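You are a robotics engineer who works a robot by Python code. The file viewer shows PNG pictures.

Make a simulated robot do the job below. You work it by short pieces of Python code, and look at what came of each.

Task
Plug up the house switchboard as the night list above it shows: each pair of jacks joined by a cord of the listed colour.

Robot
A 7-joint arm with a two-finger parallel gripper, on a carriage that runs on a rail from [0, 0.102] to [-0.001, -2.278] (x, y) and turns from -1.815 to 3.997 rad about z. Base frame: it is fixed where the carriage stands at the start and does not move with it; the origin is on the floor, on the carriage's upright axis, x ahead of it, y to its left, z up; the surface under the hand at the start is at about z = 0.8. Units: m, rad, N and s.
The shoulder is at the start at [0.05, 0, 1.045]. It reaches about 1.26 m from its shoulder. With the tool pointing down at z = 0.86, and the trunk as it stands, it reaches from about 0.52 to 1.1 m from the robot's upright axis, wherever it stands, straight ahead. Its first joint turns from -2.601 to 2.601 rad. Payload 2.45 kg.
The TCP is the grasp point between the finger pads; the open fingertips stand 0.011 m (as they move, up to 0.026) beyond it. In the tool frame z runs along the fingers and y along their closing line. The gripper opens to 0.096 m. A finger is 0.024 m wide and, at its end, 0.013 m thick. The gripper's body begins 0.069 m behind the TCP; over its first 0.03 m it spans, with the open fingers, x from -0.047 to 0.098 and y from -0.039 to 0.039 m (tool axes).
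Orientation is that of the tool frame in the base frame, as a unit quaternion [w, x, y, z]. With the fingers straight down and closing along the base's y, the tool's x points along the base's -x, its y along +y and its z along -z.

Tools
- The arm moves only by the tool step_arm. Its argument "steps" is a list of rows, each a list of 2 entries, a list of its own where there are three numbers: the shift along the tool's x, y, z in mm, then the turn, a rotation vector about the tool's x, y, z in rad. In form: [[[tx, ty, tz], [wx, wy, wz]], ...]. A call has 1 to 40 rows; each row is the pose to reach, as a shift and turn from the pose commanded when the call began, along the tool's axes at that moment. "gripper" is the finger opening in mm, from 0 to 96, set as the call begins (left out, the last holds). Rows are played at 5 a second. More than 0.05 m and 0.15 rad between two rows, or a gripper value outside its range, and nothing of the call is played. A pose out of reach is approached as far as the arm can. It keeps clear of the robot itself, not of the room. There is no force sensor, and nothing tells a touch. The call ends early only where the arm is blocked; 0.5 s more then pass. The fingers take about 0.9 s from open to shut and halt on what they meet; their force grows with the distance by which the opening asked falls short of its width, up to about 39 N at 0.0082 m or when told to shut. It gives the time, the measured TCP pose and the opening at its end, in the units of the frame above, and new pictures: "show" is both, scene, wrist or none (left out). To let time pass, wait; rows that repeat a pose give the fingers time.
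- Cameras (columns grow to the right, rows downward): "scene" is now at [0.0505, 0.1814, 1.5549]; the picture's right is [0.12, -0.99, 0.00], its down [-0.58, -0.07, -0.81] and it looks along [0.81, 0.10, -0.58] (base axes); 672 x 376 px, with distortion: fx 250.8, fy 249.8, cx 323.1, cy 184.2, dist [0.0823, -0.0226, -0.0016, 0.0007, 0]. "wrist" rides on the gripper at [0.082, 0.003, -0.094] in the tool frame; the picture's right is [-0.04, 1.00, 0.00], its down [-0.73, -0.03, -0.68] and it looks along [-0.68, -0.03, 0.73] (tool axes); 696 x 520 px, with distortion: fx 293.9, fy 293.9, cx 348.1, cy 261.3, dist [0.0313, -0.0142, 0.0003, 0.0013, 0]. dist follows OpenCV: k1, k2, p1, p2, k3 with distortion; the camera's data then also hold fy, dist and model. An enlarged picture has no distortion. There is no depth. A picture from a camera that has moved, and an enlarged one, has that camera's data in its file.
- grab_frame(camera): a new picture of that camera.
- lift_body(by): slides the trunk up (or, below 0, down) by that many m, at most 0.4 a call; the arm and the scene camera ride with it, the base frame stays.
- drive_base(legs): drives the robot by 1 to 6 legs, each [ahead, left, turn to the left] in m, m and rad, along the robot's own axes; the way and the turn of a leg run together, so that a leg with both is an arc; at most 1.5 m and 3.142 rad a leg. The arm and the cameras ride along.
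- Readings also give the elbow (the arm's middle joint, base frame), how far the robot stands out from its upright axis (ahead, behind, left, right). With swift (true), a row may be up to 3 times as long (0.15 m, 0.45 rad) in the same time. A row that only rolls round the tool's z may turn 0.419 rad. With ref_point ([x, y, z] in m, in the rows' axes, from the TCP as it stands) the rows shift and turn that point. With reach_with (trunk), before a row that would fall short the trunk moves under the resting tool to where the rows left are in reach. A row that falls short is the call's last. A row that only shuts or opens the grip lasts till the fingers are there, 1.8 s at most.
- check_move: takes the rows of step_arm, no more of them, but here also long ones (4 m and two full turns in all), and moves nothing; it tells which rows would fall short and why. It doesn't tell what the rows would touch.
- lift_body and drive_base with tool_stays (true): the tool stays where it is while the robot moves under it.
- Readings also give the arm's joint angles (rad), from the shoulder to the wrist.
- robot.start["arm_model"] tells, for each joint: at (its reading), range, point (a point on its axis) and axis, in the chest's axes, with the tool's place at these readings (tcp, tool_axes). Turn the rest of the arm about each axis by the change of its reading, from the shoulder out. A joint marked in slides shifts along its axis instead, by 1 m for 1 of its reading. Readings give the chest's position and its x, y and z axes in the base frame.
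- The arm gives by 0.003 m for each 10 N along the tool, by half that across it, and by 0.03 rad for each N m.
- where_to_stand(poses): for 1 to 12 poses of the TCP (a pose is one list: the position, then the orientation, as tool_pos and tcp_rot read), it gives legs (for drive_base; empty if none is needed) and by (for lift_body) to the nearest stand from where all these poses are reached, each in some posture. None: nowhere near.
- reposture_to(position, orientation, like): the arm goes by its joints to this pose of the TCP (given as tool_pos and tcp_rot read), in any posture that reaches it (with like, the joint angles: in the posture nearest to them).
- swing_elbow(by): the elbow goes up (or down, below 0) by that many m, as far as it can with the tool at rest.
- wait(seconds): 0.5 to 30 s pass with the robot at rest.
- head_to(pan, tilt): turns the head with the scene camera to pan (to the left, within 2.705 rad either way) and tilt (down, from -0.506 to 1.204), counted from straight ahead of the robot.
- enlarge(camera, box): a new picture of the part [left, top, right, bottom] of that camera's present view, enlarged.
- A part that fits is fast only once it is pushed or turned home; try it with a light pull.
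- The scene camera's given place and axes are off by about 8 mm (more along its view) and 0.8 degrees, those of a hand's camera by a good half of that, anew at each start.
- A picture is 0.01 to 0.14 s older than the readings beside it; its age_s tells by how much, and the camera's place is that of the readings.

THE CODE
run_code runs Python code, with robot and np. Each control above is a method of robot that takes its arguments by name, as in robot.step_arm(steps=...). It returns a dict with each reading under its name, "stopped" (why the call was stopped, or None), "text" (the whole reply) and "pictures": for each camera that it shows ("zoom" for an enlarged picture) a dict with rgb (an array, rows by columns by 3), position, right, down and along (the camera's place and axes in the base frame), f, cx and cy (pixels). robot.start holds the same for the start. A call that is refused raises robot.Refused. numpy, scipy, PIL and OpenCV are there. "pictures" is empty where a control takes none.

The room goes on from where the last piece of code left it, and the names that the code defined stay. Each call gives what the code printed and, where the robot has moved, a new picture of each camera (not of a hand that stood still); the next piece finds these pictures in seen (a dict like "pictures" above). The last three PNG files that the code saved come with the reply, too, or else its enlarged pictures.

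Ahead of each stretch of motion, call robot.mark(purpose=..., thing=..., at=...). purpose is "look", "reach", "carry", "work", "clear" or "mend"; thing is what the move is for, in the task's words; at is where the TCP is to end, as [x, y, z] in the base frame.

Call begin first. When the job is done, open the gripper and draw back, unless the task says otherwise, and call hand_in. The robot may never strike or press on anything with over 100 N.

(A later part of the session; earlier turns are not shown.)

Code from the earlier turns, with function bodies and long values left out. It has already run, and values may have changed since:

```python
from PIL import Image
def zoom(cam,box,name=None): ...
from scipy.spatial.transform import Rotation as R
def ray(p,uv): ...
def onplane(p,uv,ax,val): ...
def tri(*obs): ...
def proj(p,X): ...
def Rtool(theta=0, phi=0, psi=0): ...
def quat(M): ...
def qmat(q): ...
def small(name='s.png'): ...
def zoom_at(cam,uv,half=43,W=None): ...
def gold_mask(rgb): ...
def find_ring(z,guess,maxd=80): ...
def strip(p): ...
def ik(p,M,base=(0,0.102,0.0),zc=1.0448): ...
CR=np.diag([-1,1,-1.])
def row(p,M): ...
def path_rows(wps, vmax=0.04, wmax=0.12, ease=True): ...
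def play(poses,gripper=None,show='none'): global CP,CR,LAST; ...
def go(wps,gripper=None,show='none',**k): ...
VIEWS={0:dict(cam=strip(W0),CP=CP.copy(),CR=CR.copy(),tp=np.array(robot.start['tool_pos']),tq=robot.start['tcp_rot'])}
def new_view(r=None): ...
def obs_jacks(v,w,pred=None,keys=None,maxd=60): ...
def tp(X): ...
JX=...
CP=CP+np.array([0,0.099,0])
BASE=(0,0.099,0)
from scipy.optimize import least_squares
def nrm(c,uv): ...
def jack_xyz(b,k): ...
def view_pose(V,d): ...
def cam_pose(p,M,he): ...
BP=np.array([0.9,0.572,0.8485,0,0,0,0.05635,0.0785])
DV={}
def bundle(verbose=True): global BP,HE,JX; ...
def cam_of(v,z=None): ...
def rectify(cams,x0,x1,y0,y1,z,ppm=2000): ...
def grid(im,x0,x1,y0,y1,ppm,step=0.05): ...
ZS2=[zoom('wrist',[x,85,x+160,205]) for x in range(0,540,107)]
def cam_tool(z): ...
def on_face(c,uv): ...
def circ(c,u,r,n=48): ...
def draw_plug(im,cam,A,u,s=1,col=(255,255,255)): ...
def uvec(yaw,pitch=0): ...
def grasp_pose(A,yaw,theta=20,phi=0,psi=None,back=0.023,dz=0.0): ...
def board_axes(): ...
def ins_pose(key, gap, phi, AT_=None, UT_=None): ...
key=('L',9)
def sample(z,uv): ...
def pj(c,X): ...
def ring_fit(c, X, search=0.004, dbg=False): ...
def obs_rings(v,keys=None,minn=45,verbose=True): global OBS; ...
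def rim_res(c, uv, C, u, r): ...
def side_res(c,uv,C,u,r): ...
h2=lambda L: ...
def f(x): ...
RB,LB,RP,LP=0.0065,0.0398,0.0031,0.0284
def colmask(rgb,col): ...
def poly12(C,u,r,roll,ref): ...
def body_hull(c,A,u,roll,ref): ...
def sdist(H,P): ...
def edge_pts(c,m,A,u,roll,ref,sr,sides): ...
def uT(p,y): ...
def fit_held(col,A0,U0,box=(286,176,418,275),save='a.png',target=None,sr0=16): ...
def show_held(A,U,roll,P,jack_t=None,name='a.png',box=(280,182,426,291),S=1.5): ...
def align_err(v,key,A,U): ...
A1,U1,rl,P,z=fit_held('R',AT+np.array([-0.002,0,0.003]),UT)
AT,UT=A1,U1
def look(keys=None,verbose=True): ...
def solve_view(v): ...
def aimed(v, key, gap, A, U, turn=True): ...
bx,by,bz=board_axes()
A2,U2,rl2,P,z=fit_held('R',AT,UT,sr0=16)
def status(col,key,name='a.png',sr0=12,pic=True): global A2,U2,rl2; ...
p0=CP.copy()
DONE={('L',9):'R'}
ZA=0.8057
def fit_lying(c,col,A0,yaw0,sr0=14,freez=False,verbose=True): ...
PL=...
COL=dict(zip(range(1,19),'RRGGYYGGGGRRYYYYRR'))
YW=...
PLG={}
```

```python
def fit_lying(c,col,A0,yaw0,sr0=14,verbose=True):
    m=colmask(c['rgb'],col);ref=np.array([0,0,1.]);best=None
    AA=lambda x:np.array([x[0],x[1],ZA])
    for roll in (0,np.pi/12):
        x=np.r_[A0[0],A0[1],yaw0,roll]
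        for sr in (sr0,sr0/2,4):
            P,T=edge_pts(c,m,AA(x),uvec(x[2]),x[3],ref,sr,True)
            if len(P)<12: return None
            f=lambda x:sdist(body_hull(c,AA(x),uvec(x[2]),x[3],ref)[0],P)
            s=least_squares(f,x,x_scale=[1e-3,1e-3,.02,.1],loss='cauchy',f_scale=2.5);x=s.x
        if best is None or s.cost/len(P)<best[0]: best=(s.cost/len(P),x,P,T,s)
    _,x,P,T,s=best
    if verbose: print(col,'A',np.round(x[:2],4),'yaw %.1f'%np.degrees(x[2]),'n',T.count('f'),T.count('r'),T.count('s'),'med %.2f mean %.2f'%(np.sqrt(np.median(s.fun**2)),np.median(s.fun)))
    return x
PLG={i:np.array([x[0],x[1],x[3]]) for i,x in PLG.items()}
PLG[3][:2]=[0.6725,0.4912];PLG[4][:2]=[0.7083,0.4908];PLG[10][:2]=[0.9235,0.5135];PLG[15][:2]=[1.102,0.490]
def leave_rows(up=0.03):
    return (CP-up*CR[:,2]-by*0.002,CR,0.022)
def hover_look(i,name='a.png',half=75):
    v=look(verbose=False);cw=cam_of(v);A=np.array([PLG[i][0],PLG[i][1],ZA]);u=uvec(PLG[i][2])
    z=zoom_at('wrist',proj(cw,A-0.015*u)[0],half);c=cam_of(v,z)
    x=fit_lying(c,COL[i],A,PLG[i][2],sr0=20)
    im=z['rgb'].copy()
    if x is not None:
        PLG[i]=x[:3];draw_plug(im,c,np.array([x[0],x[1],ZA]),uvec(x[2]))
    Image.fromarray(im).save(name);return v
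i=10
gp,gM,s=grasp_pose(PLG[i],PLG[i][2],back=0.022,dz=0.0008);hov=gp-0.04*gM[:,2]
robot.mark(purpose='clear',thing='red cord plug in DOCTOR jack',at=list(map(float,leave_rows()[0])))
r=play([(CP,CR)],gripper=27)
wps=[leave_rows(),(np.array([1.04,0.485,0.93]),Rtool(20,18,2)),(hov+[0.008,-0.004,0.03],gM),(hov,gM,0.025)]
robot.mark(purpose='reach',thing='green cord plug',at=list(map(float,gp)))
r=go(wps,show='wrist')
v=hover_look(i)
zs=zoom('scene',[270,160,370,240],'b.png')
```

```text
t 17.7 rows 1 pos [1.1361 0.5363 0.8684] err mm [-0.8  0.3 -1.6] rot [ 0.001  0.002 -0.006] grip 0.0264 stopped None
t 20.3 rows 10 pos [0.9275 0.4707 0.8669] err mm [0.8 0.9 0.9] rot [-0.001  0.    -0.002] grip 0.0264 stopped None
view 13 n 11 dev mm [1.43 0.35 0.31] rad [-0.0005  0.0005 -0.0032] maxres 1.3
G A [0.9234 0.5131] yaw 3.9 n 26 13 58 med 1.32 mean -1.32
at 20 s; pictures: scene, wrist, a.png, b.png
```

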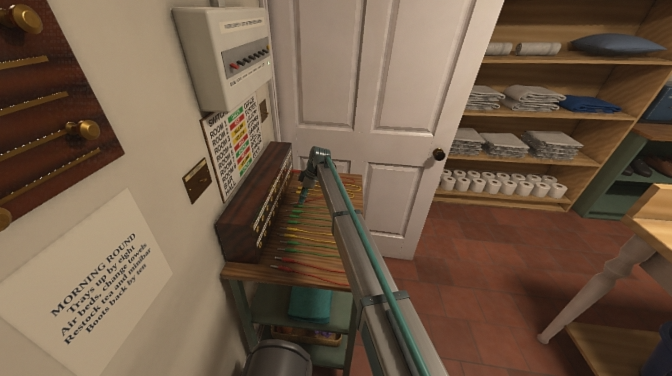

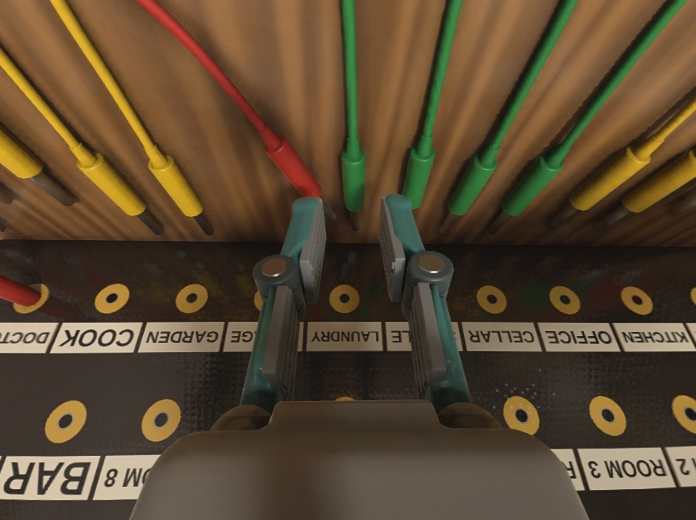

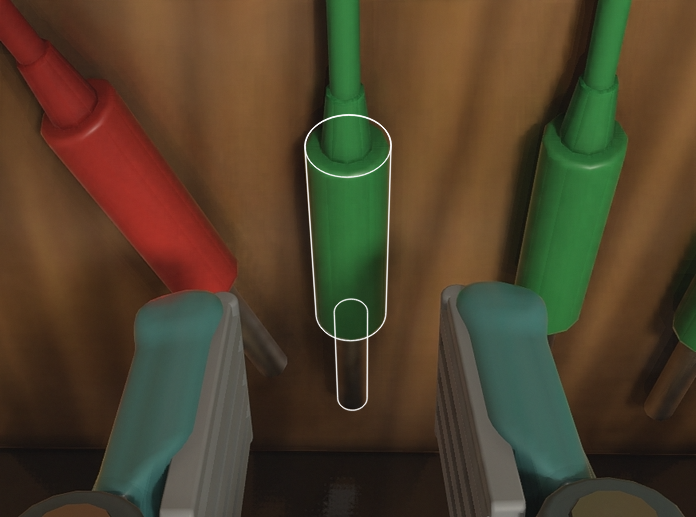

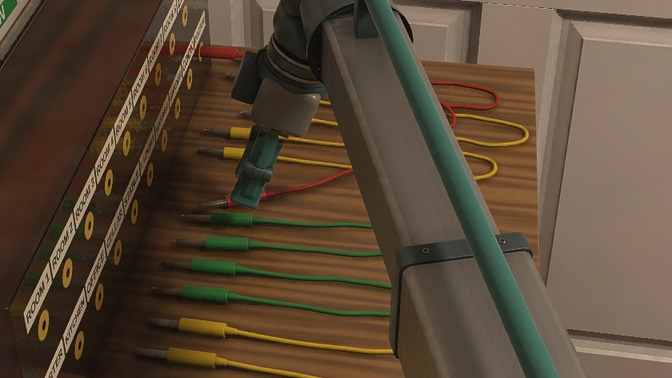

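```python
z=zoom('wrist',[230,100,400,240]);c=cam_of(v,z)
def from_pix(c,uv_rear,uv_front):
    a=onplane(c,uv_rear,2,ZA);b=onplane(c,uv_front,2,ZA);d=b-a
    return b,np.arctan2(-d[0],d[1])
zz=zoom_at('wrist',proj(cam_of(v),np.array([PLG[10][0],PLG[10][1],ZA])-0.015*uvec(PLG[10][2]))[0],75);cc=cam_of(v,zz)
A,yw=from_pix(cc,(73,110),(207,277));print(A,np.degrees(yw))
x=fit_lying(c,'R',A,yw,sr0=20);PLG[11]=x[:3]
print('tip',np.r_[x[:2],ZA]+0.03*uvec(x[2]))
zs=zoom('scene',[300,160,370,220],'b.png')
```

```text
[0.949  0.504  0.8057] 25.23319134112823
R A [0.9495 0.5043] yaw 24.2 n 14 12 74 med 0.38 mean 0.31
tip [0.9372 0.5317 0.8057]
at 20 s; pictures: b.png
```

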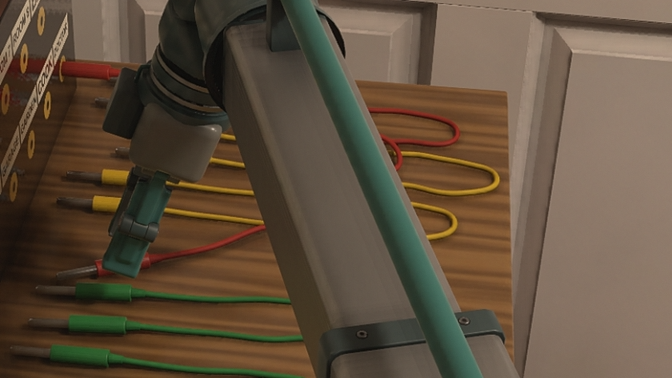

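```python
def grab(i,v,opening=None,back=0.023,dx=0.0,dz=0.0008,phi=0,theta=20,psi=None,comp=0.7):
    global AT,UT,gp,gM
    gp,gM,s=grasp_pose(PLG[i],PLG[i][2],theta=theta,phi=phi,psi=psi,back=back,dz=dz)
    cmd=gp+[dx,0,0]-comp*DV[v][:3]*[1,1,0]
    poses=path_rows([(cmd-0.016*gM[:,2],gM,0.02),(cmd,gM,0.012)])
    r=play(poses,gripper=opening)
    r=play([(cmd,gM)],gripper=0,show='wrist')
    u=uvec(PLG[i][2] if psi is None else np.radians(psi))
    G=np.array([PLG[i][0],PLG[i][1],ZA])-back*uvec(PLG[i][2])
    AT=gM.T@(G+back*u-gp);AT[1]=0.0003;UT=gM.T@u
    return r
def check_grip(col,name='a.png'):
    global AT,UT,rl
    v=look(verbose=False)
    print('expected',np.round(AT*1000,2))
    AT,UT,rl,P,z=fit_held(col,AT,UT,sr0=24)
    AT,UT,rl,P,z=fit_held(col,AT,UT,sr0=8)
    p,M=view_pose(VIEWS[v],DV[v]);print('plug front',p+M@AT,'axis',M@UT)
    show_held(AT,UT,rl,P,None,name);return v
r=grab(10,v,opening=19,back=0.024,dx=-0.001)
v=check_grip('G')
```

```text
t 21.6 rows 4 pos [0.9237 0.4821 0.829 ] err mm [0.1 1.3 0.6] rot [-0.001 -0.001 -0.008] grip 0.0182 stopped None
t 22.5 rows 1 pos [0.9233 0.4824 0.8288] err mm [-0.3  1.6  0.4] rot [-0.002 -0.002 -0.007] grip 0.0126 stopped None
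view 14 n 10 dev mm [0.49 0.67 0.2 ] rad [-0.0018 -0.     -0.0055] maxres 3.7
expected [-22.45   0.3   32.29]
held A mm [-23.77   0.28  34.44] pitch deg 19.58 yaw 0.41 n 39 29 4 rms 0.36
held A mm [-23.87   0.29  34.55] pitch deg 19.51 yaw 0.43 n 39 29 4 rms 0.33
plug front [0.9216 0.5155 0.8042] axis [-0.07    0.9975  0.0068]
at 23 s; pictures: scene, wrist, a.png
```

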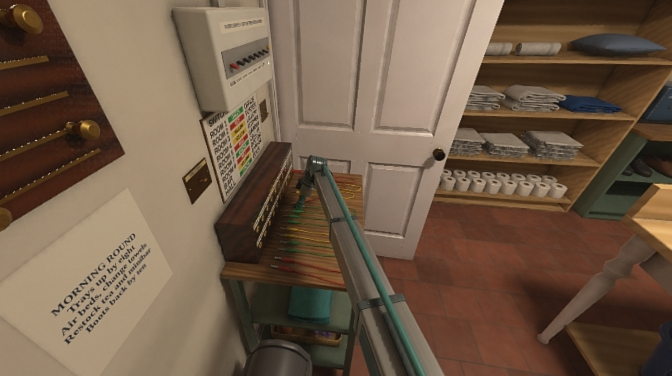

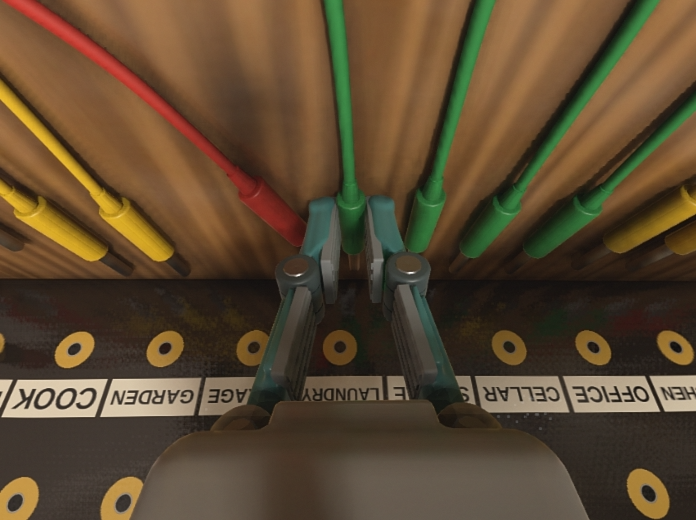

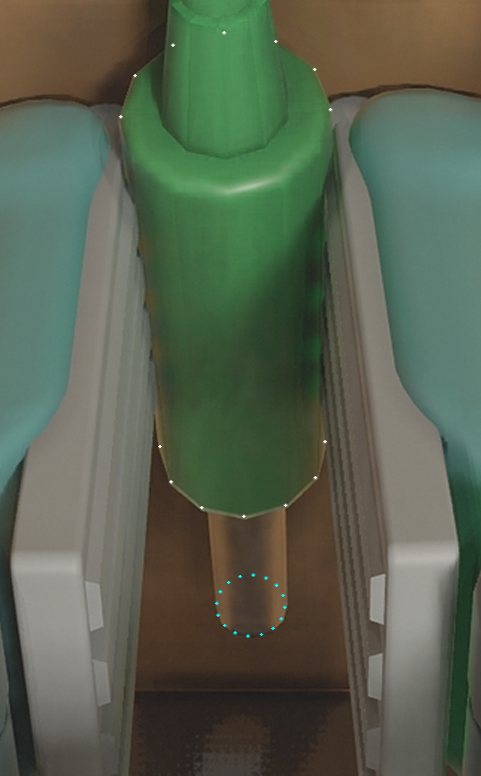

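```python
BIAS={'R':0.15,'G':0.0,'Y':0.0}
def fit_held(col,A0,U0,box=(286,176,418,275),sr0=16,z=None,bias=None,verbose=True):
    z=z or zoom('wrist',list(box));c=cam_tool(z);m=colmask(z['rgb'],col);ref=np.array([0,1.,0])
    b=BIAS[col] if bias is None else bias
    x0=np.r_[A0,np.arctan2(U0[2],-U0[0]),np.arcsin(U0[1])];best=None
    for roll in (0,np.pi/18,np.pi/9):
        x=np.r_[x0,roll]
        for sr in (sr0,8,5):
            P,T=edge_pts(c,m,x[:3],uT(x[3],x[4]),x[5],ref,sr,False)
            f=lambda x:np.r_[sdist(body_hull(c,x[:3],uT(x[3],x[4]),x[5],ref)[0],P)+b,(x[:3]-x0[:3])/0.003,(x[3]-x0[3])/0.05,(x[4]-x0[4])/0.02]
            s=least_squares(f,x,x_scale=[1e-3,1e-3,1e-3,.02,.02,.1],loss='cauchy',f_scale=1.0);x=s.x
        if best is None or s.cost/len(P)<best[0]: best=(s.cost/len(P),x,P,T,s)
    _,x,P,T,s=best;A=x[:3];U=uT(x[3],x[4])
    if verbose: print('held A mm',np.round(A*1000,2),'pitch deg %.2f yaw %.2f'%(np.degrees(x[3]),np.degrees(x[4])),'n',T.count('f'),T.count('r'),T.count('s'),'rms %.2f'%np.sqrt(np.median(s.fun[:len(P)]**2)))
    return A,U,x[5],P,z
p,M=view_pose(VIEWS[v],DV[v])
for b in (0.7,1.2):
    A,U,rl,P,z=fit_held('G',AT,UT,bias=b);print(b,p+M@A,M@U)
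BIAS['G']=1.1
AT,UT,rl,P,z=fit_held('G',AT,UT)
def carry(key,phi,mids,gap=0.007,lift=0.035,name=''):
    pp,pM=ins_pose(key,gap,phi)
    wps=[(CP+[0,-0.002,lift],CR,0.025)]+mids+[(pp+[0,-0.012,0.0],pM,0.035),(pp,pM,0.008)]
    poses=path_rows(wps);Lm=max(max(ik(p,M,BASE)['L'] for p,M in poses),ik(*ins_pose(key,-0.037,phi),BASE)['L']);print('Lmax',Lm)
    assert Lm<1.05
    robot.mark(purpose='carry',thing=name,at=list(map(float,pp)))
    return play(poses,show='wrist')
key=('L',8)
r=carry(key,24,[(np.array([1.0,0.485,0.89]),Rtool(20,12,2))],name='green cord plug to COOK jack')
v=status('G',key)
```

```text
held A mm [-23.26   0.31  33.75] pitch deg 19.70 yaw 0.43 n 39 28 4 rms 0.37
0.7 [0.9217 0.5147 0.8047] [-0.0701  0.9975  0.0035]
held A mm [-22.78   0.29  33.14] pitch deg 19.89 yaw 0.39 n 40 28 4 rms 0.35
1.2 [0.9217 0.514  0.8052] [-0.0694  0.9976  0.    ]
held A mm [-22.9    0.29  33.29] pitch deg 19.83 yaw 0.40 n 40 28 4 rms 0.34
Lmax 1.025
t 24.8 rows 9 pos [1.0866 0.5049 0.8692] err mm [-0.6  1.5 -1.8] rot [ 0.002 -0.002 -0.003] grip 0.0126 stopped None
view 15 n 6 dev mm [-0.21  0.32 -1.7 ] rad [ 0.0018  0.0006 -0.0028] maxres 2.7
held A mm [-22.69   0.36  33.13] pitch deg 20.00 yaw 0.59 n 57 28 13 rms 0.39
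tip - jack mm (x,y,z) [-0.21 -6.91 -1.67] axis lean deg (x,z) [ 0.05 -0.13]
shoulder gap mm 35.31 (by first grip fit 35.07)
at 25 s; pictures: scene, wrist, a.png
```

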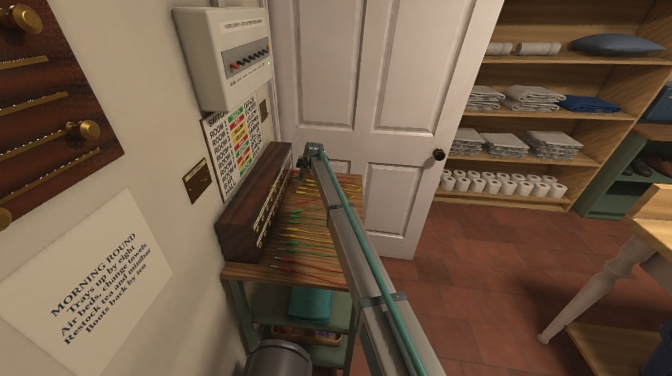

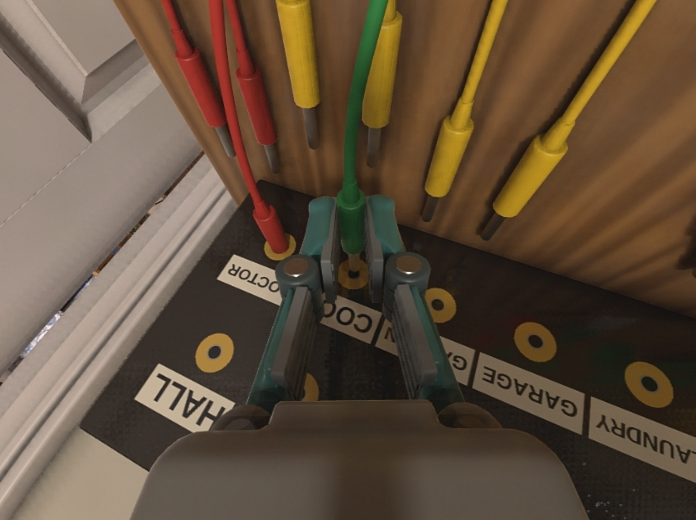

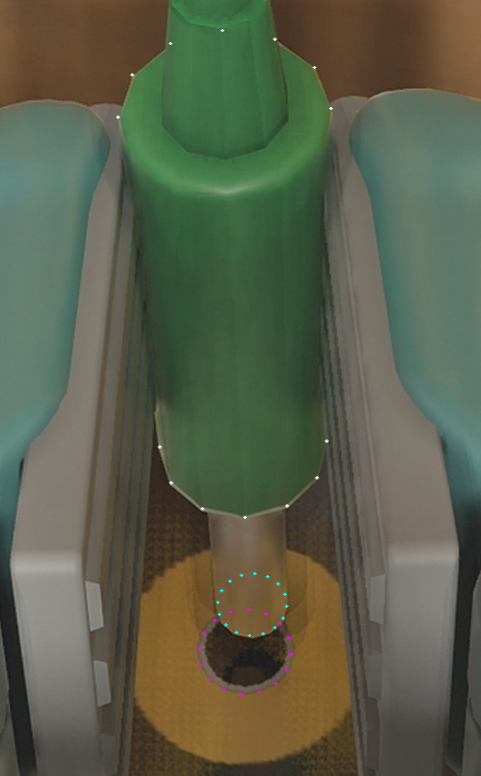

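```python
def tip_err(v,key):
    p,M=view_pose(VIEWS[v],DV[v]);e=p+M@(AT+LP*UT)-JX[key];return np.array([e@bx,e@by,e@bz])*1000
def approach(v,key,name):
    robot.mark(purpose='work',thing=name,at=list(map(float,aimed(v,key,-LP,AT,UT)[0])))
    e=tip_err(v,key)
    if np.hypot(e[0],e[2])>0.9:
        p1,M1=aimed(v,key,0.0028,AT,UT,turn=False)
        r=play([(p1,M1)],show='wrist');v=look(verbose=False);e=tip_err(v,key);print('tip err',np.round(e,2))
    return v,e
def enter(v,key):
    e=tip_err(v,key)
    gs=(0.003,0.0,-0.005) if e[1]<-4.5 else (0.0015,-0.001,-0.006)
    return play([aimed(v,key,g,AT,UT,turn=False) for g in gs],show='wrist')
AT,UT=(AT+A2)/2,(UT+U2)/2
v,e=approach(v,key,'green cord plug into COOK jack')
if np.hypot(e[0],e[2])<1.3: r=enter(v,key)
v=status('G',key)
```

```text
t 25.4 rows 1 pos [1.0871 0.5071 0.8708] err mm [-0.2 -0.3 -1.8] rot [ 0.003 -0.    -0.003] grip 0.0126 stopped None
view 16 n 6 dev mm [ 0.42 -0.45 -1.54] rad [ 0.0026  0.0017 -0.0016] maxres 1.4
tip err [ 0.53 -3.54  0.2 ]
t 26.7 rows 3 pos [1.0874 0.5178 0.8714] err mm [ 0.6  0.9 -1. ] rot [ 0.003  0.002 -0.002] grip 0.0126 stopped None
view 17 n 5 dev mm [ 0.25  0.14 -1.33] rad [ 0.0018  0.0017 -0.0018] maxres 1.7
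held A mm [-22.04   0.28  33.07] pitch deg 21.41 yaw 0.43 n 54 31 10 rms 0.30
tip - jack mm (x,y,z) [ 0.26  5.8  -0.6 ] axis lean deg (x,z) [ 0.71 -1.36]
shoulder gap mm 22.59 (by first grip fit 21.83)
at 27 s; pictures: scene, wrist, a.png
```

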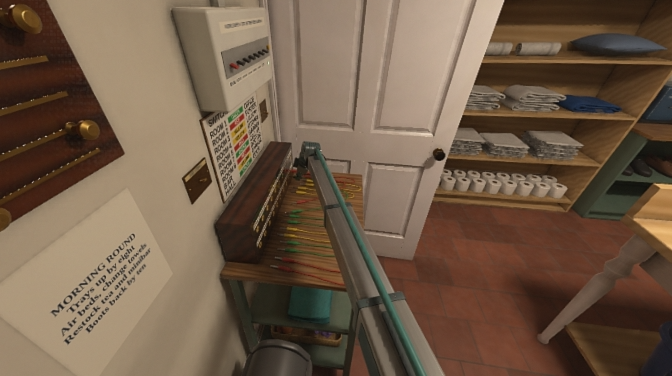

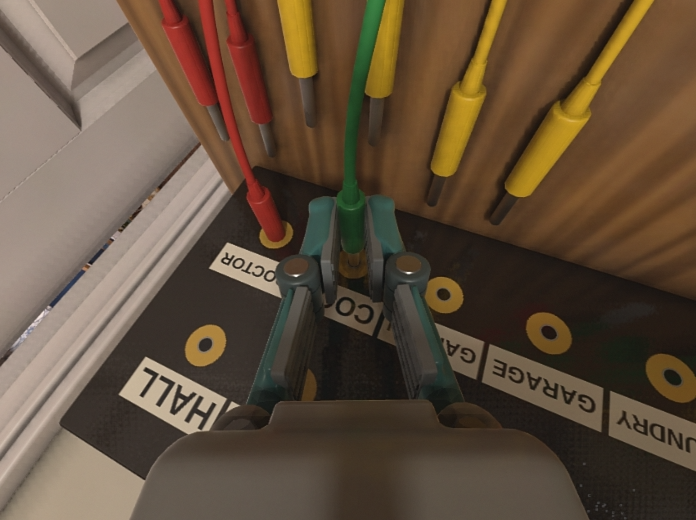

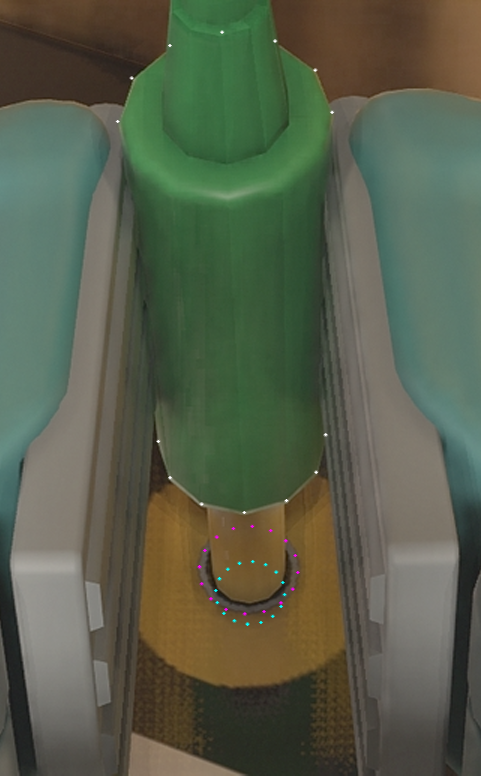

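```python
AIMOFF=0.0007
def tdown(M):
    d=M[:,2]-by*(M[:,2]@by);return d/np.linalg.norm(d)
def aimed(v,key,gap,A,U,turn=True):
    p,M=view_pose(VIEWS[v],DV[v]);V=VIEWS[v]
    dR=R.from_rotvec(np.cross(M@U,by)*(1 if turn else 0)).as_matrix()
    M2=dR@M;p2=JX[key]+AIMOFF*tdown(M)-by*gap-M2@(A+LP*U)
    return V['CP']+(p2-p),dR@V['CR']
def tip_err(v,key):
    p,M=view_pose(VIEWS[v],DV[v]);e=p+M@(AT+LP*UT)-JX[key]-AIMOFF*tdown(M);return np.array([e@bx,e@by,e@bz])*1000
def sgap(v,key):
    p,M=view_pose(VIEWS[v],DV[v]);return (JX[key]-(p+M@A2))@by
def press(v,key,side=np.zeros(3),over=None):
    global PHOME
    rad=np.linalg.norm(JX[key][:2]-[0.05,0.099])
    over=over or 0.0025+0.0055*(rad/1.2)**2
    rem=sgap(v,key)+0.0002;p0=CP+side
    PHOME=p0+by*(rem+DV[v][1])
    tot=rem+over+DV[v][1]
    return play([(p0+by*tot*f,CR) for f in (0.18,0.42,0.66,0.86,1.0)],show='wrist')
def pull(amount=0.002):
    return play([((CP+PHOME-by*amount)/2,CR),(PHOME-by*amount,CR)],show='wrist')
r=press(v,key,side=0.0005*tdown(CR))
v=status('G',key)
```

```text
t 28.1 rows 5 pos [1.0867 0.5409 0.8702] err mm [-0.3 -6.5 -1.7] rot [-0.008  0.003 -0.004] grip 0.0126 stopped None
view 18 n 3 dev mm [-0.   -6.69 -1.36] rad [-0.0051  0.0008 -0.009 ] maxres 2.7
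held A mm [-21.55   0.5   32.39] pitch deg 21.26 yaw 0.76 n 24 31 8 rms 0.44
tip - jack mm (x,y,z) [ 0.07 28.52 -1.15] axis lean deg (x,z) [ 0.76 -1.75]
shoulder gap mm -0.13 (by first grip fit -1.58)
at 28 s; pictures: scene, wrist, a.png
```

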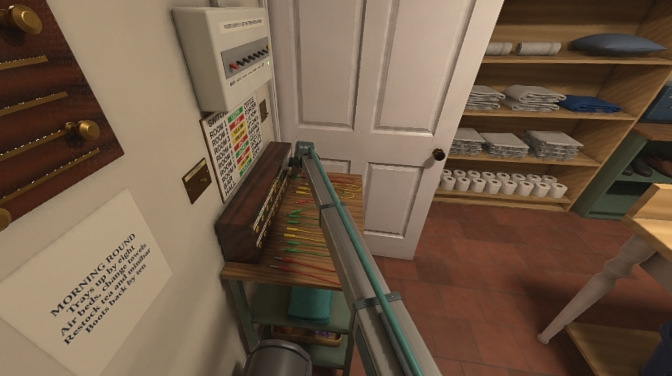

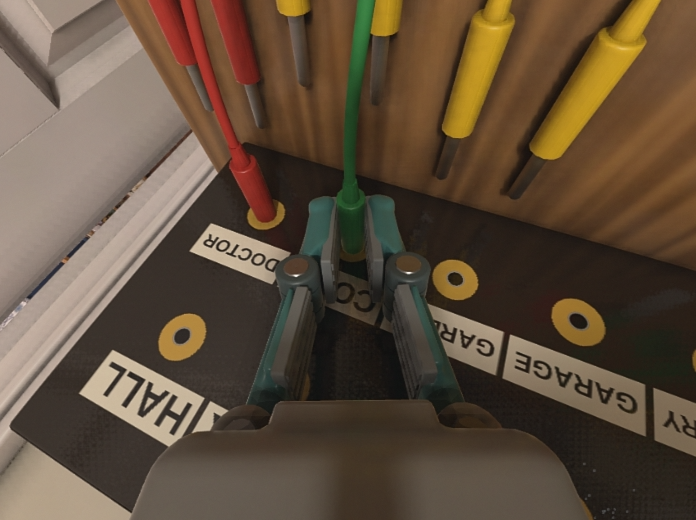

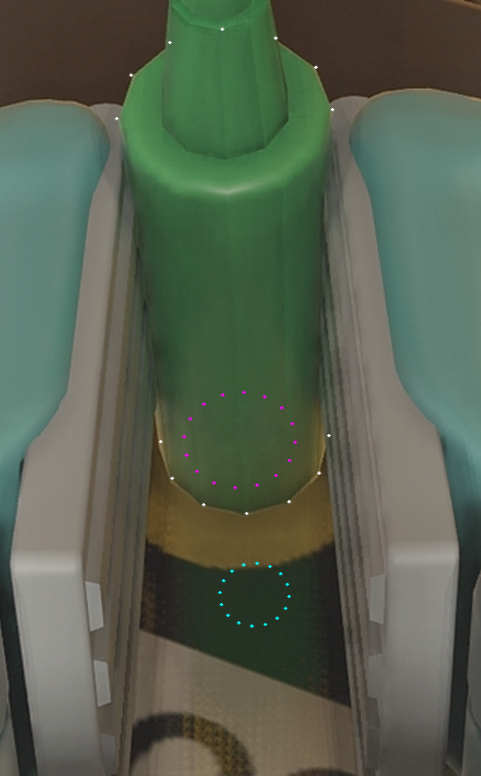

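```python
r=pull()
v=status('G',key,pic=False)
g=sgap(v,key)
assert g<0.0007
DONE[key]='G'
def release_to(i,mids,name,thing,opening=24,h=0.045,theta=20,phi=0,psi=None,up=0.03):
    gp,gM,s=grasp_pose(PLG[i],PLG[i][2],theta=theta,phi=phi,psi=psi,back=0.022,dz=0.0008);hov=gp-h*gM[:,2]
    robot.mark(purpose='clear',thing=name,at=list(map(float,leave_rows(up)[0])))
    r=play([(CP,CR)],gripper=opening)
    wps=[leave_rows(up)]+mids+[(hov+[0.0,-0.004,0.022],gM),(hov,gM,0.025)]
    poses=path_rows(wps);Lm=max(ik(p,M,BASE)['L'] for p,M in poses);print('Lmax',Lm);assert Lm<1.052
    robot.mark(purpose='reach',thing=thing,at=list(map(float,gp)))
    return play(poses,show='wrist')
PLG[9]=np.array([0.880,0.510,np.radians(22)])
r=release_to(9,[(np.array([0.99,0.485,0.92]),Rtool(20,12,10))],'green cord plug in COOK jack','other green cord plug')
v=look(verbose=False)
def topview(v,x0,x1,y0,y1,name='a.png',ppm=4000,z=ZA):
    cw=cam_of(v);cs=[dict(cw,rgb=VIEWS[v]['rgb'])]
    q=proj(cw,[[x,y,z] for x in (x0,x1) for y in (y0,y1)])
    l,t=np.clip(q.min(0),0,[695,519]);rr,b=np.clip(q.max(0),1,[696,520])
    if rr-l<500: cs.append(cam_of(v,zoom('wrist',[int(l),int(t),int(rr),int(b)])))
    im=rectify(cs,x0,x1,y0,y1,z,ppm);im=(255*(im/255.)**0.8).astype(np.uint8)
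    Image.fromarray(grid(im,x0,x1,y0,y1,ppm,0.02)).save(name)
topview(v,0.80,1.0,0.42,0.56)
```

```text
t 28.9 rows 2 pos [1.0867 0.5408 0.87  ] err mm [-0.3  3.  -1.9] rot [-0.002  0.003 -0.005] grip 0.0126 stopped None
view 19 n 4 dev mm [ 0.15  2.32 -1.07] rad [-0.0031  0.0024 -0.006 ] maxres 1.8
held A mm [-21.67   0.5   32.62] pitch deg 21.32 yaw 0.76 n 24 31 8 rms 0.44
tip - jack mm (x,y,z) [ 0.1  28.25 -0.95] axis lean deg (x,z) [ 0.61 -1.69]
shoulder gap mm 0.13 (by first grip fit -1.13)
t 29.6 rows 1 pos [1.0873 0.5391 0.8709] err mm [ 0.3  1.3 -1. ] rot [-0.001  0.001 -0.005] grip 0.0234 stopped None
Lmax 1.0185
t 32.0 rows 9 pos [0.8986 0.4675 0.8697] err mm [ 1.5 -0.3 -1. ] rot [ 0.    -0.002 -0.003] grip 0.0234 stopped None
view 20 n 10 dev mm [ 1.96 -0.86 -0.14] rad [ 0.0003 -0.0012 -0.0008] maxres 0.8
at 32 s; pictures: scene, wrist, a.png
```

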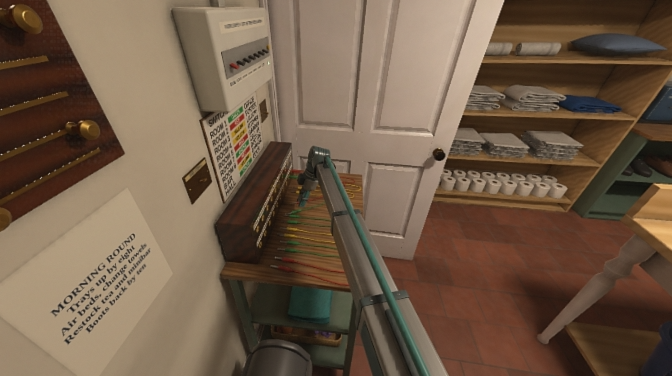

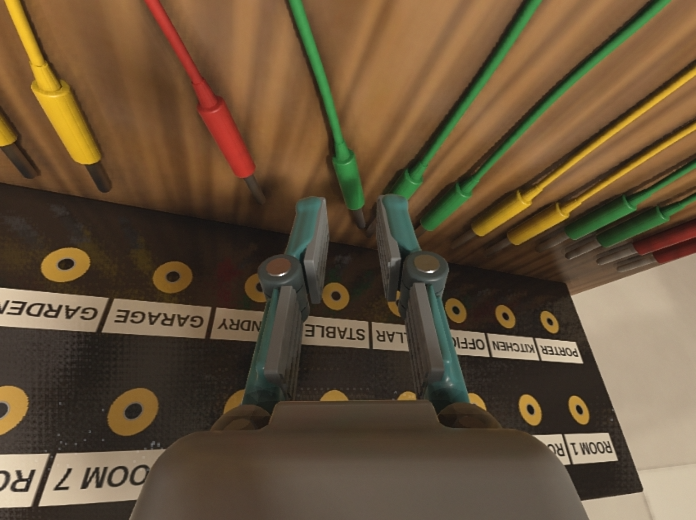

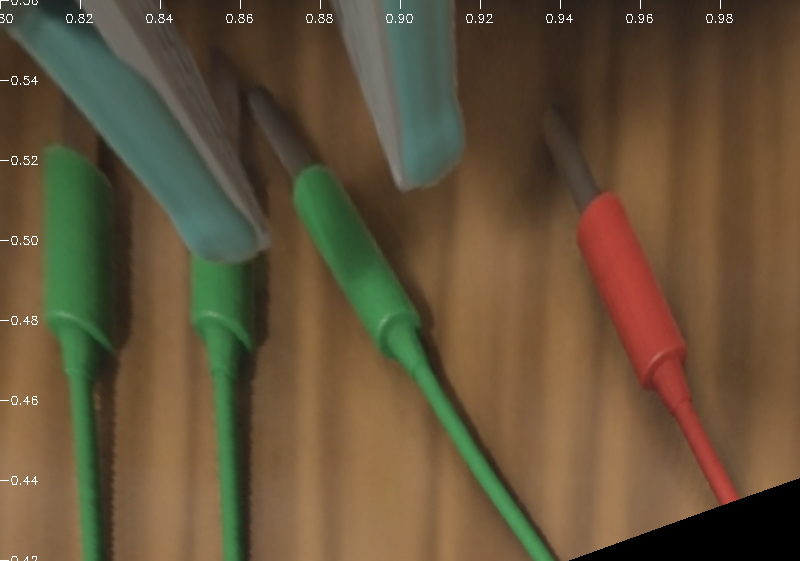

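```python
def refit(i,v,name='a.png',half=75):
    cw=cam_of(v);A=np.array([PLG[i][0],PLG[i][1],ZA]);u=uvec(PLG[i][2])
    z=zoom_at('wrist',proj(cw,A-0.015*u)[0],half);c=cam_of(v,z)
    x=fit_lying(c,COL[i],A,PLG[i][2],sr0=20)
    im=z['rgb'].copy()
    if x is not None:
        PLG[i]=x[:3];draw_plug(im,c,np.array([x[0],x[1],ZA]),uvec(x[2]))
    if name: Image.fromarray(im).save(name)
PLG[9]=np.array([0.879,0.511,np.radians(30)]);refit(9,v,'b.png')
refit(11,v,None)
r=grab(9,v,opening=19.5,back=0.023,dx=0.0005)
v=check_grip('G')
```

```text
G A [0.8793 0.5105] yaw 30.9 n 23 12 56 med 0.72 mean -0.72
R A [0.9495 0.5043] yaw 24.3 n 32 13 85 med 0.29 mean 0.18
t 33.2 rows 4 pos [0.8951 0.4838 0.829 ] err mm [ 0.7 -0.6  0.6] rot [ 0.002 -0.001 -0.006] grip 0.0198 stopped None
t 33.9 rows 1 pos [0.895  0.4838 0.8289] err mm [ 0.6 -0.6  0.5] rot [ 0.002 -0.001 -0.006] grip 0.0127 stopped None
view 21 n 6 dev mm [ 0.28 -0.34  0.5 ] rad [ 0.0018 -0.001  -0.0056] maxres 1.4
expected [-21.51   0.3   31.95]
held A mm [-21.64   0.63  33.17] pitch deg 19.58 yaw 0.87 n 53 29 6 rms 0.43
held A mm [-21.66   0.64  33.2 ] pitch deg 19.55 yaw 0.88 n 53 29 6 rms 0.42
plug front [0.878  0.511  0.8051] axis [-0.5215  0.8532  0.0088]
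at 34 s; pictures: scene, wrist, b.png, a.png
```

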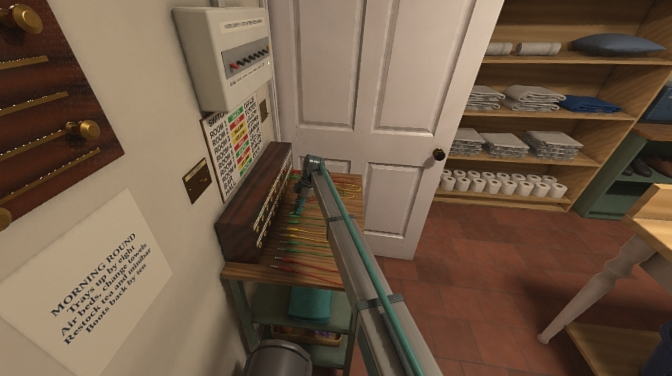

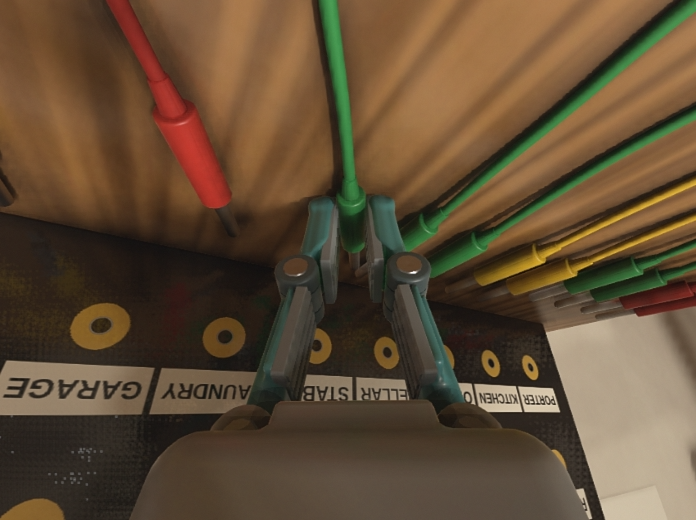

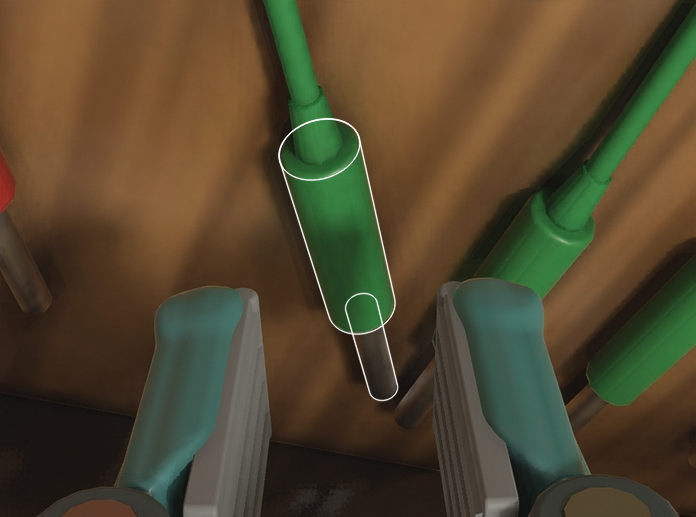

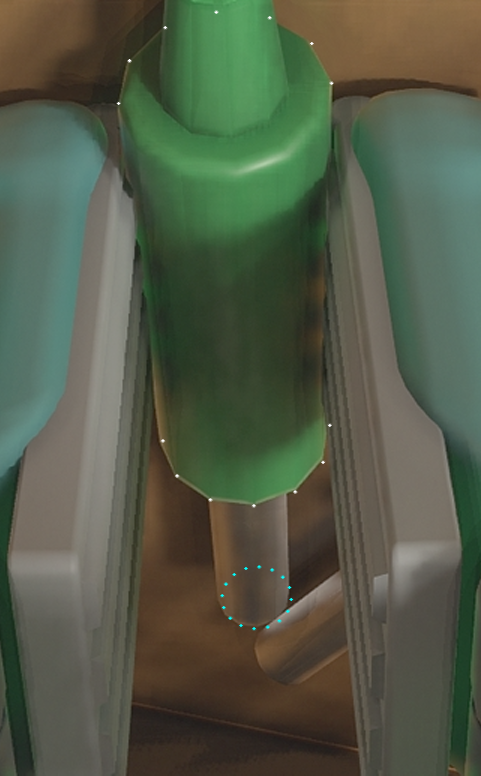

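```python
key=('U',9)
r=carry(key,37,[(np.array([1.0,0.48,0.935]),Rtool(20,16,14))],lift=0.04,name='green cord plug to HALL jack')
v=status('G',key)
print(np.round(tip_err(v,key),2))
```

```text
Lmax 1.0378
t 37.0 rows 13 pos [1.1378 0.5051 0.948 ] err mm [-0.6  0.4  1.2] rot [ 0.005  0.004 -0.004] grip 0.0127 stopped None
view 22 n 8 dev mm [ 0.19 -0.59  0.14] rad [ 0.0029  0.0033 -0.0045] maxres 1.3
held A mm [-20.93   0.56  32.67] pitch deg 20.09 yaw 0.85 n 57 30 6 rms 0.24
tip - jack mm (x,y,z) [ 0.46 -8.46  0.3 ] axis lean deg (x,z) [ 0.6  -0.25]
shoulder gap mm 36.86 (by first grip fit 36.00)
[-0.03 -7.6   0.82]
at 37 s; pictures: scene, wrist, a.png
```

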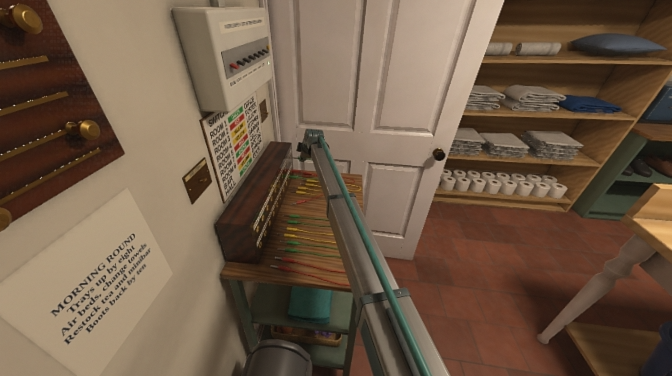

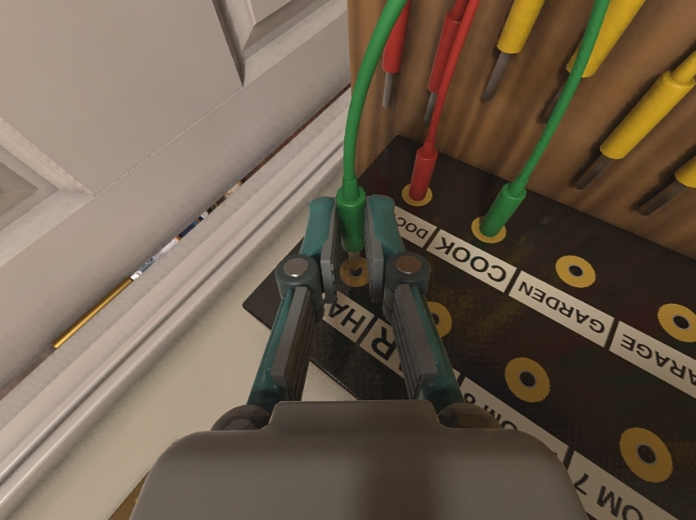

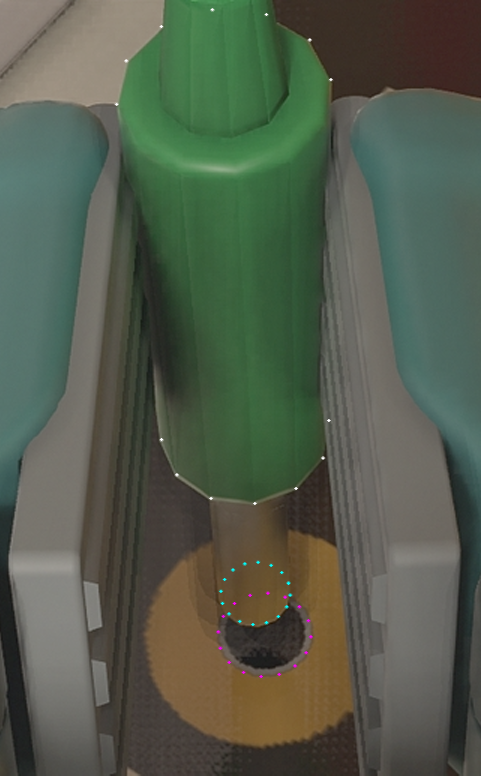

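```python
def ins_pose(key,gap,phi,AT_=None,UT_=None):
    At=AT if AT_ is None else AT_;Ut=UT if UT_ is None else UT_
    th=np.degrees(np.arctan2(Ut[2],-Ut[0]))
    M=Rtool(th,phi,np.degrees(BP[5]))
    M=R.from_rotvec(np.cross(M@Ut,by)).as_matrix()@M
    A=JX[key]+AIMOFF*tdown(M)-by*(gap+LP)
    return A-M@At,M
def insert(v,key,col,name):
    global AT,UT
    AT,UT=A2.copy(),U2.copy()
    v,e=approach(v,key,name)
    if np.hypot(e[0],e[2])>1.4: print('not lined up');return status(col,key),False
    r=enter(v,key)
    v=status(col,key,name='b.png')
    tipin=LP-sgap(v,key);ang=np.degrees(np.arccos(np.clip(U2@UT,-1,1)))
    if tipin<0.003 or ang>3.5 or DV[v][1]<-0.003: print('did not enter cleanly',tipin,ang);return v,False
    r=press(v,key)
    v=status(col,key)
    return v,True
v,ok=insert(v,key,'G','green cord plug into HALL jack')
```

```text
t 38.1 rows 3 pos [1.1368 0.5176 0.9453] err mm [-1.5 -0.6 -0.6] rot [ 0.005  0.003 -0.003] grip 0.0127 stopped None
view 23 n 7 dev mm [ 0.24 -0.77 -0.22] rad [ 0.0039  0.0037 -0.0032] maxres 1.7
held A mm [-20.56   0.56  32.31] pitch deg 20.33 yaw 0.90 n 58 30 10 rms 0.32
tip - jack mm (x,y,z) [ 0.29  4.38 -0.81] axis lean deg (x,z) [ 0.62 -0.41]
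shoulder gap mm 24.01 (by first grip fit 23.55)
t 39.6 rows 5 pos [1.1382 0.5411 0.9469] err mm [-0.1 -8.5  1. ] rot [-0.004  0.003 -0.009] grip 0.0127 stopped None
view 24 n 2 dev mm [-0.02 -7.47 -0.22] rad [-0.0034  0.0057 -0.0089] maxres 1.0
held A mm [-20.07  -0.13  31.6 ] pitch deg 20.54 yaw -0.21 n 39 31 12 rms 0.56
tip - jack mm (x,y,z) [ 1.08 28.18 -0.22] axis lean deg (x,z) [ 1.97 -0.34]
shoulder gap mm 0.20 (by first grip fit -0.97)
at 41 s; pictures: scene, wrist, b.png, a.png
```

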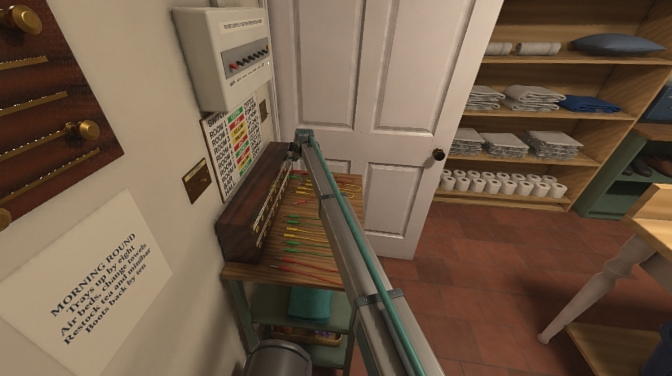

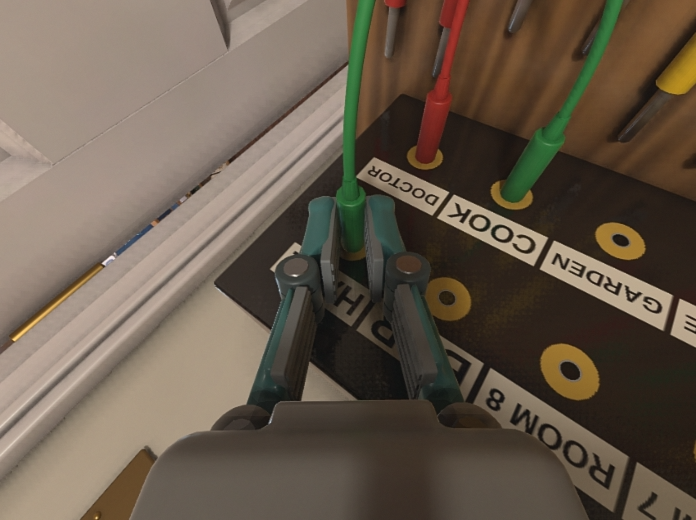

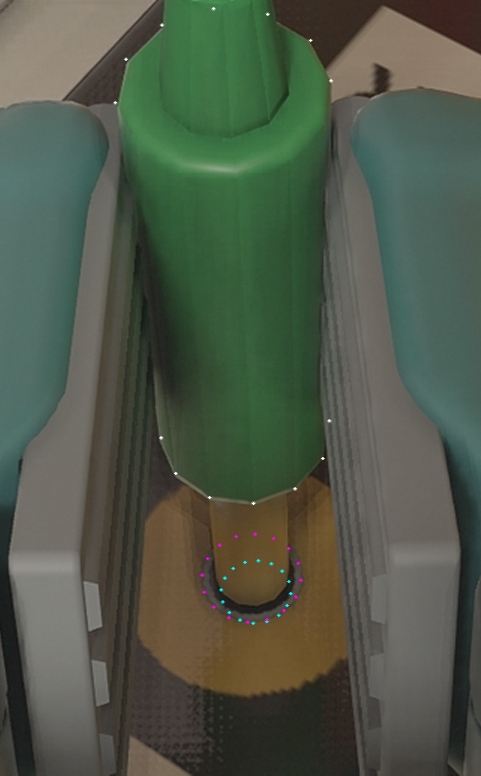

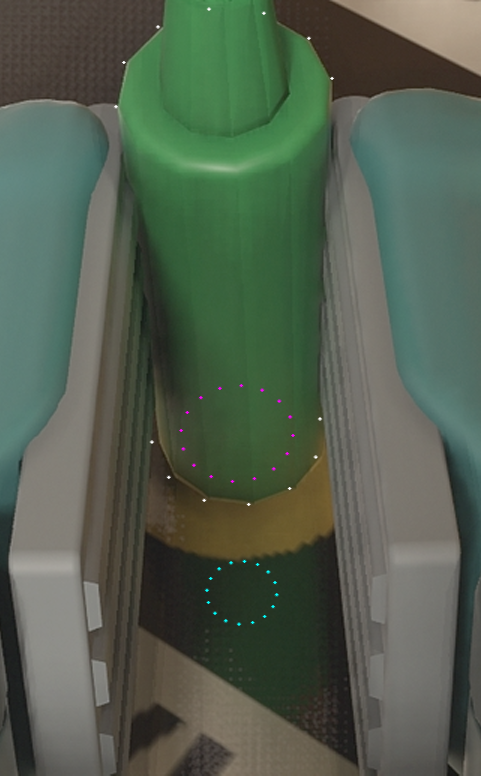

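```python
r=pull()
v=status('G',key,pic=False)
assert sgap(v,key)<0.0008
DONE[key]='G'
for th,ph,ps in ((20,6,0),(23,4,-6),(24,2,-8),(25,0,-12),(22,3,-8)):
    gp,gM,s=grasp_pose(PLG[14],PLG[14][2],theta=th,phi=ph,psi=ps,back=0.023,dz=0.0008)
    print(th,ph,ps,np.round(s,4),ik(gp,gM,BASE)['L'],ik(gp-0.045*gM[:,2],gM,BASE)['L'],ik(gp+[0,0,0.035],gM,BASE)['L'])
small()
```

```text
t 41.5 rows 2 pos [1.1384 0.5409 0.9466] err mm [0.1 1.3 0.7] rot [ 0.002  0.004 -0.002] grip 0.0127 stopped None
view 25 n 5 dev mm [0.27 1.86 0.01] rad [ 0.0012  0.0045 -0.0017] maxres 8.7
held A mm [-20.13  -0.18  32.07] pitch deg 20.89 yaw -0.26 n 39 31 12 rms 0.60
tip - jack mm (x,y,z) [ 1.4  27.92 -0.13] axis lean deg (x,z) [ 1.81 -0.32]
shoulder gap mm 0.47 (by first grip fit -0.50)
20 6 0 0.0256 1.0413 1.0328 1.0415
23 4 -6 0.0256 1.0369 1.0276 1.037
24 2 -8 0.0252 1.0397 1.0309 1.0397
25 0 -12 0.0248 1.0388 1.0298 1.0387
22 3 -8 0.0251 1.0393 1.0304 1.0394
at 41 s; pictures: scene, wrist, s.png
```

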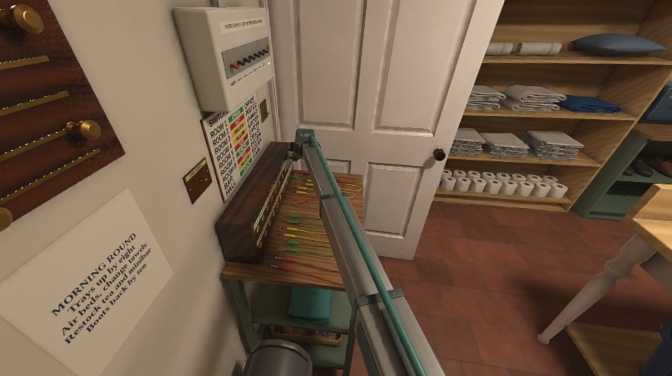

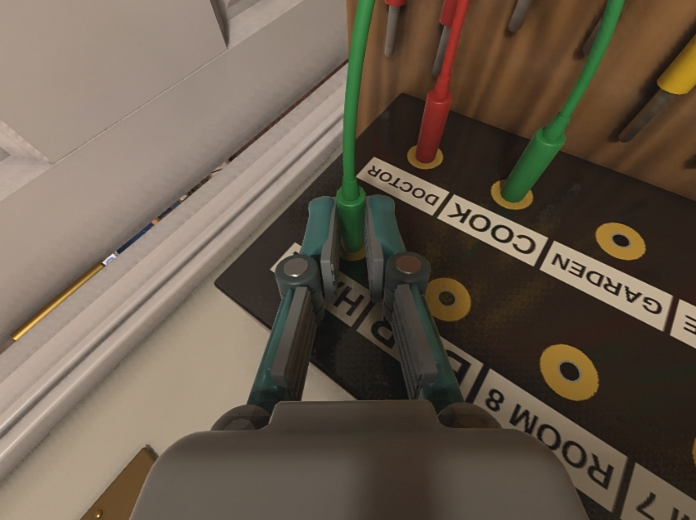

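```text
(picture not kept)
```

```python
r=release_to(14,[(np.array([1.062,0.485,0.935]),Rtool(21,13,-4))],'green cord plug in HALL jack','yellow cord plug',opening=23,theta=21,phi=3,psi=-7)
v=look(verbose=False);refit(14,v);refit(13,v,None)
zs=zoom('scene',[285,155,375,230],'b.png')
```

```text
t 42.4 rows 1 pos [1.1385 0.5391 0.9451] err mm [ 0.2 -0.5 -0.8] rot [ 0.005 -0.    -0.006] grip 0.023 stopped None
Lmax 1.0342
t 44.8 rows 9 pos [1.0576 0.4771 0.8705] err mm [-1.3  0.9 -0.7] rot [ 0.003 -0.    -0.005] grip 0.023 stopped None
view 26 n 8 dev mm [-0.62  0.51 -1.05] rad [ 0.003   0.001  -0.0049] maxres 3.0
Y A [1.0649 0.522 ] yaw -0.3 n 29 12 55 med 0.30 mean 0.01
Y A [1.0286 0.522 ] yaw 0.1 n 28 13 56 med 0.32 mean 0.20
at 45 s; pictures: scene, wrist, a.png, b.png
```

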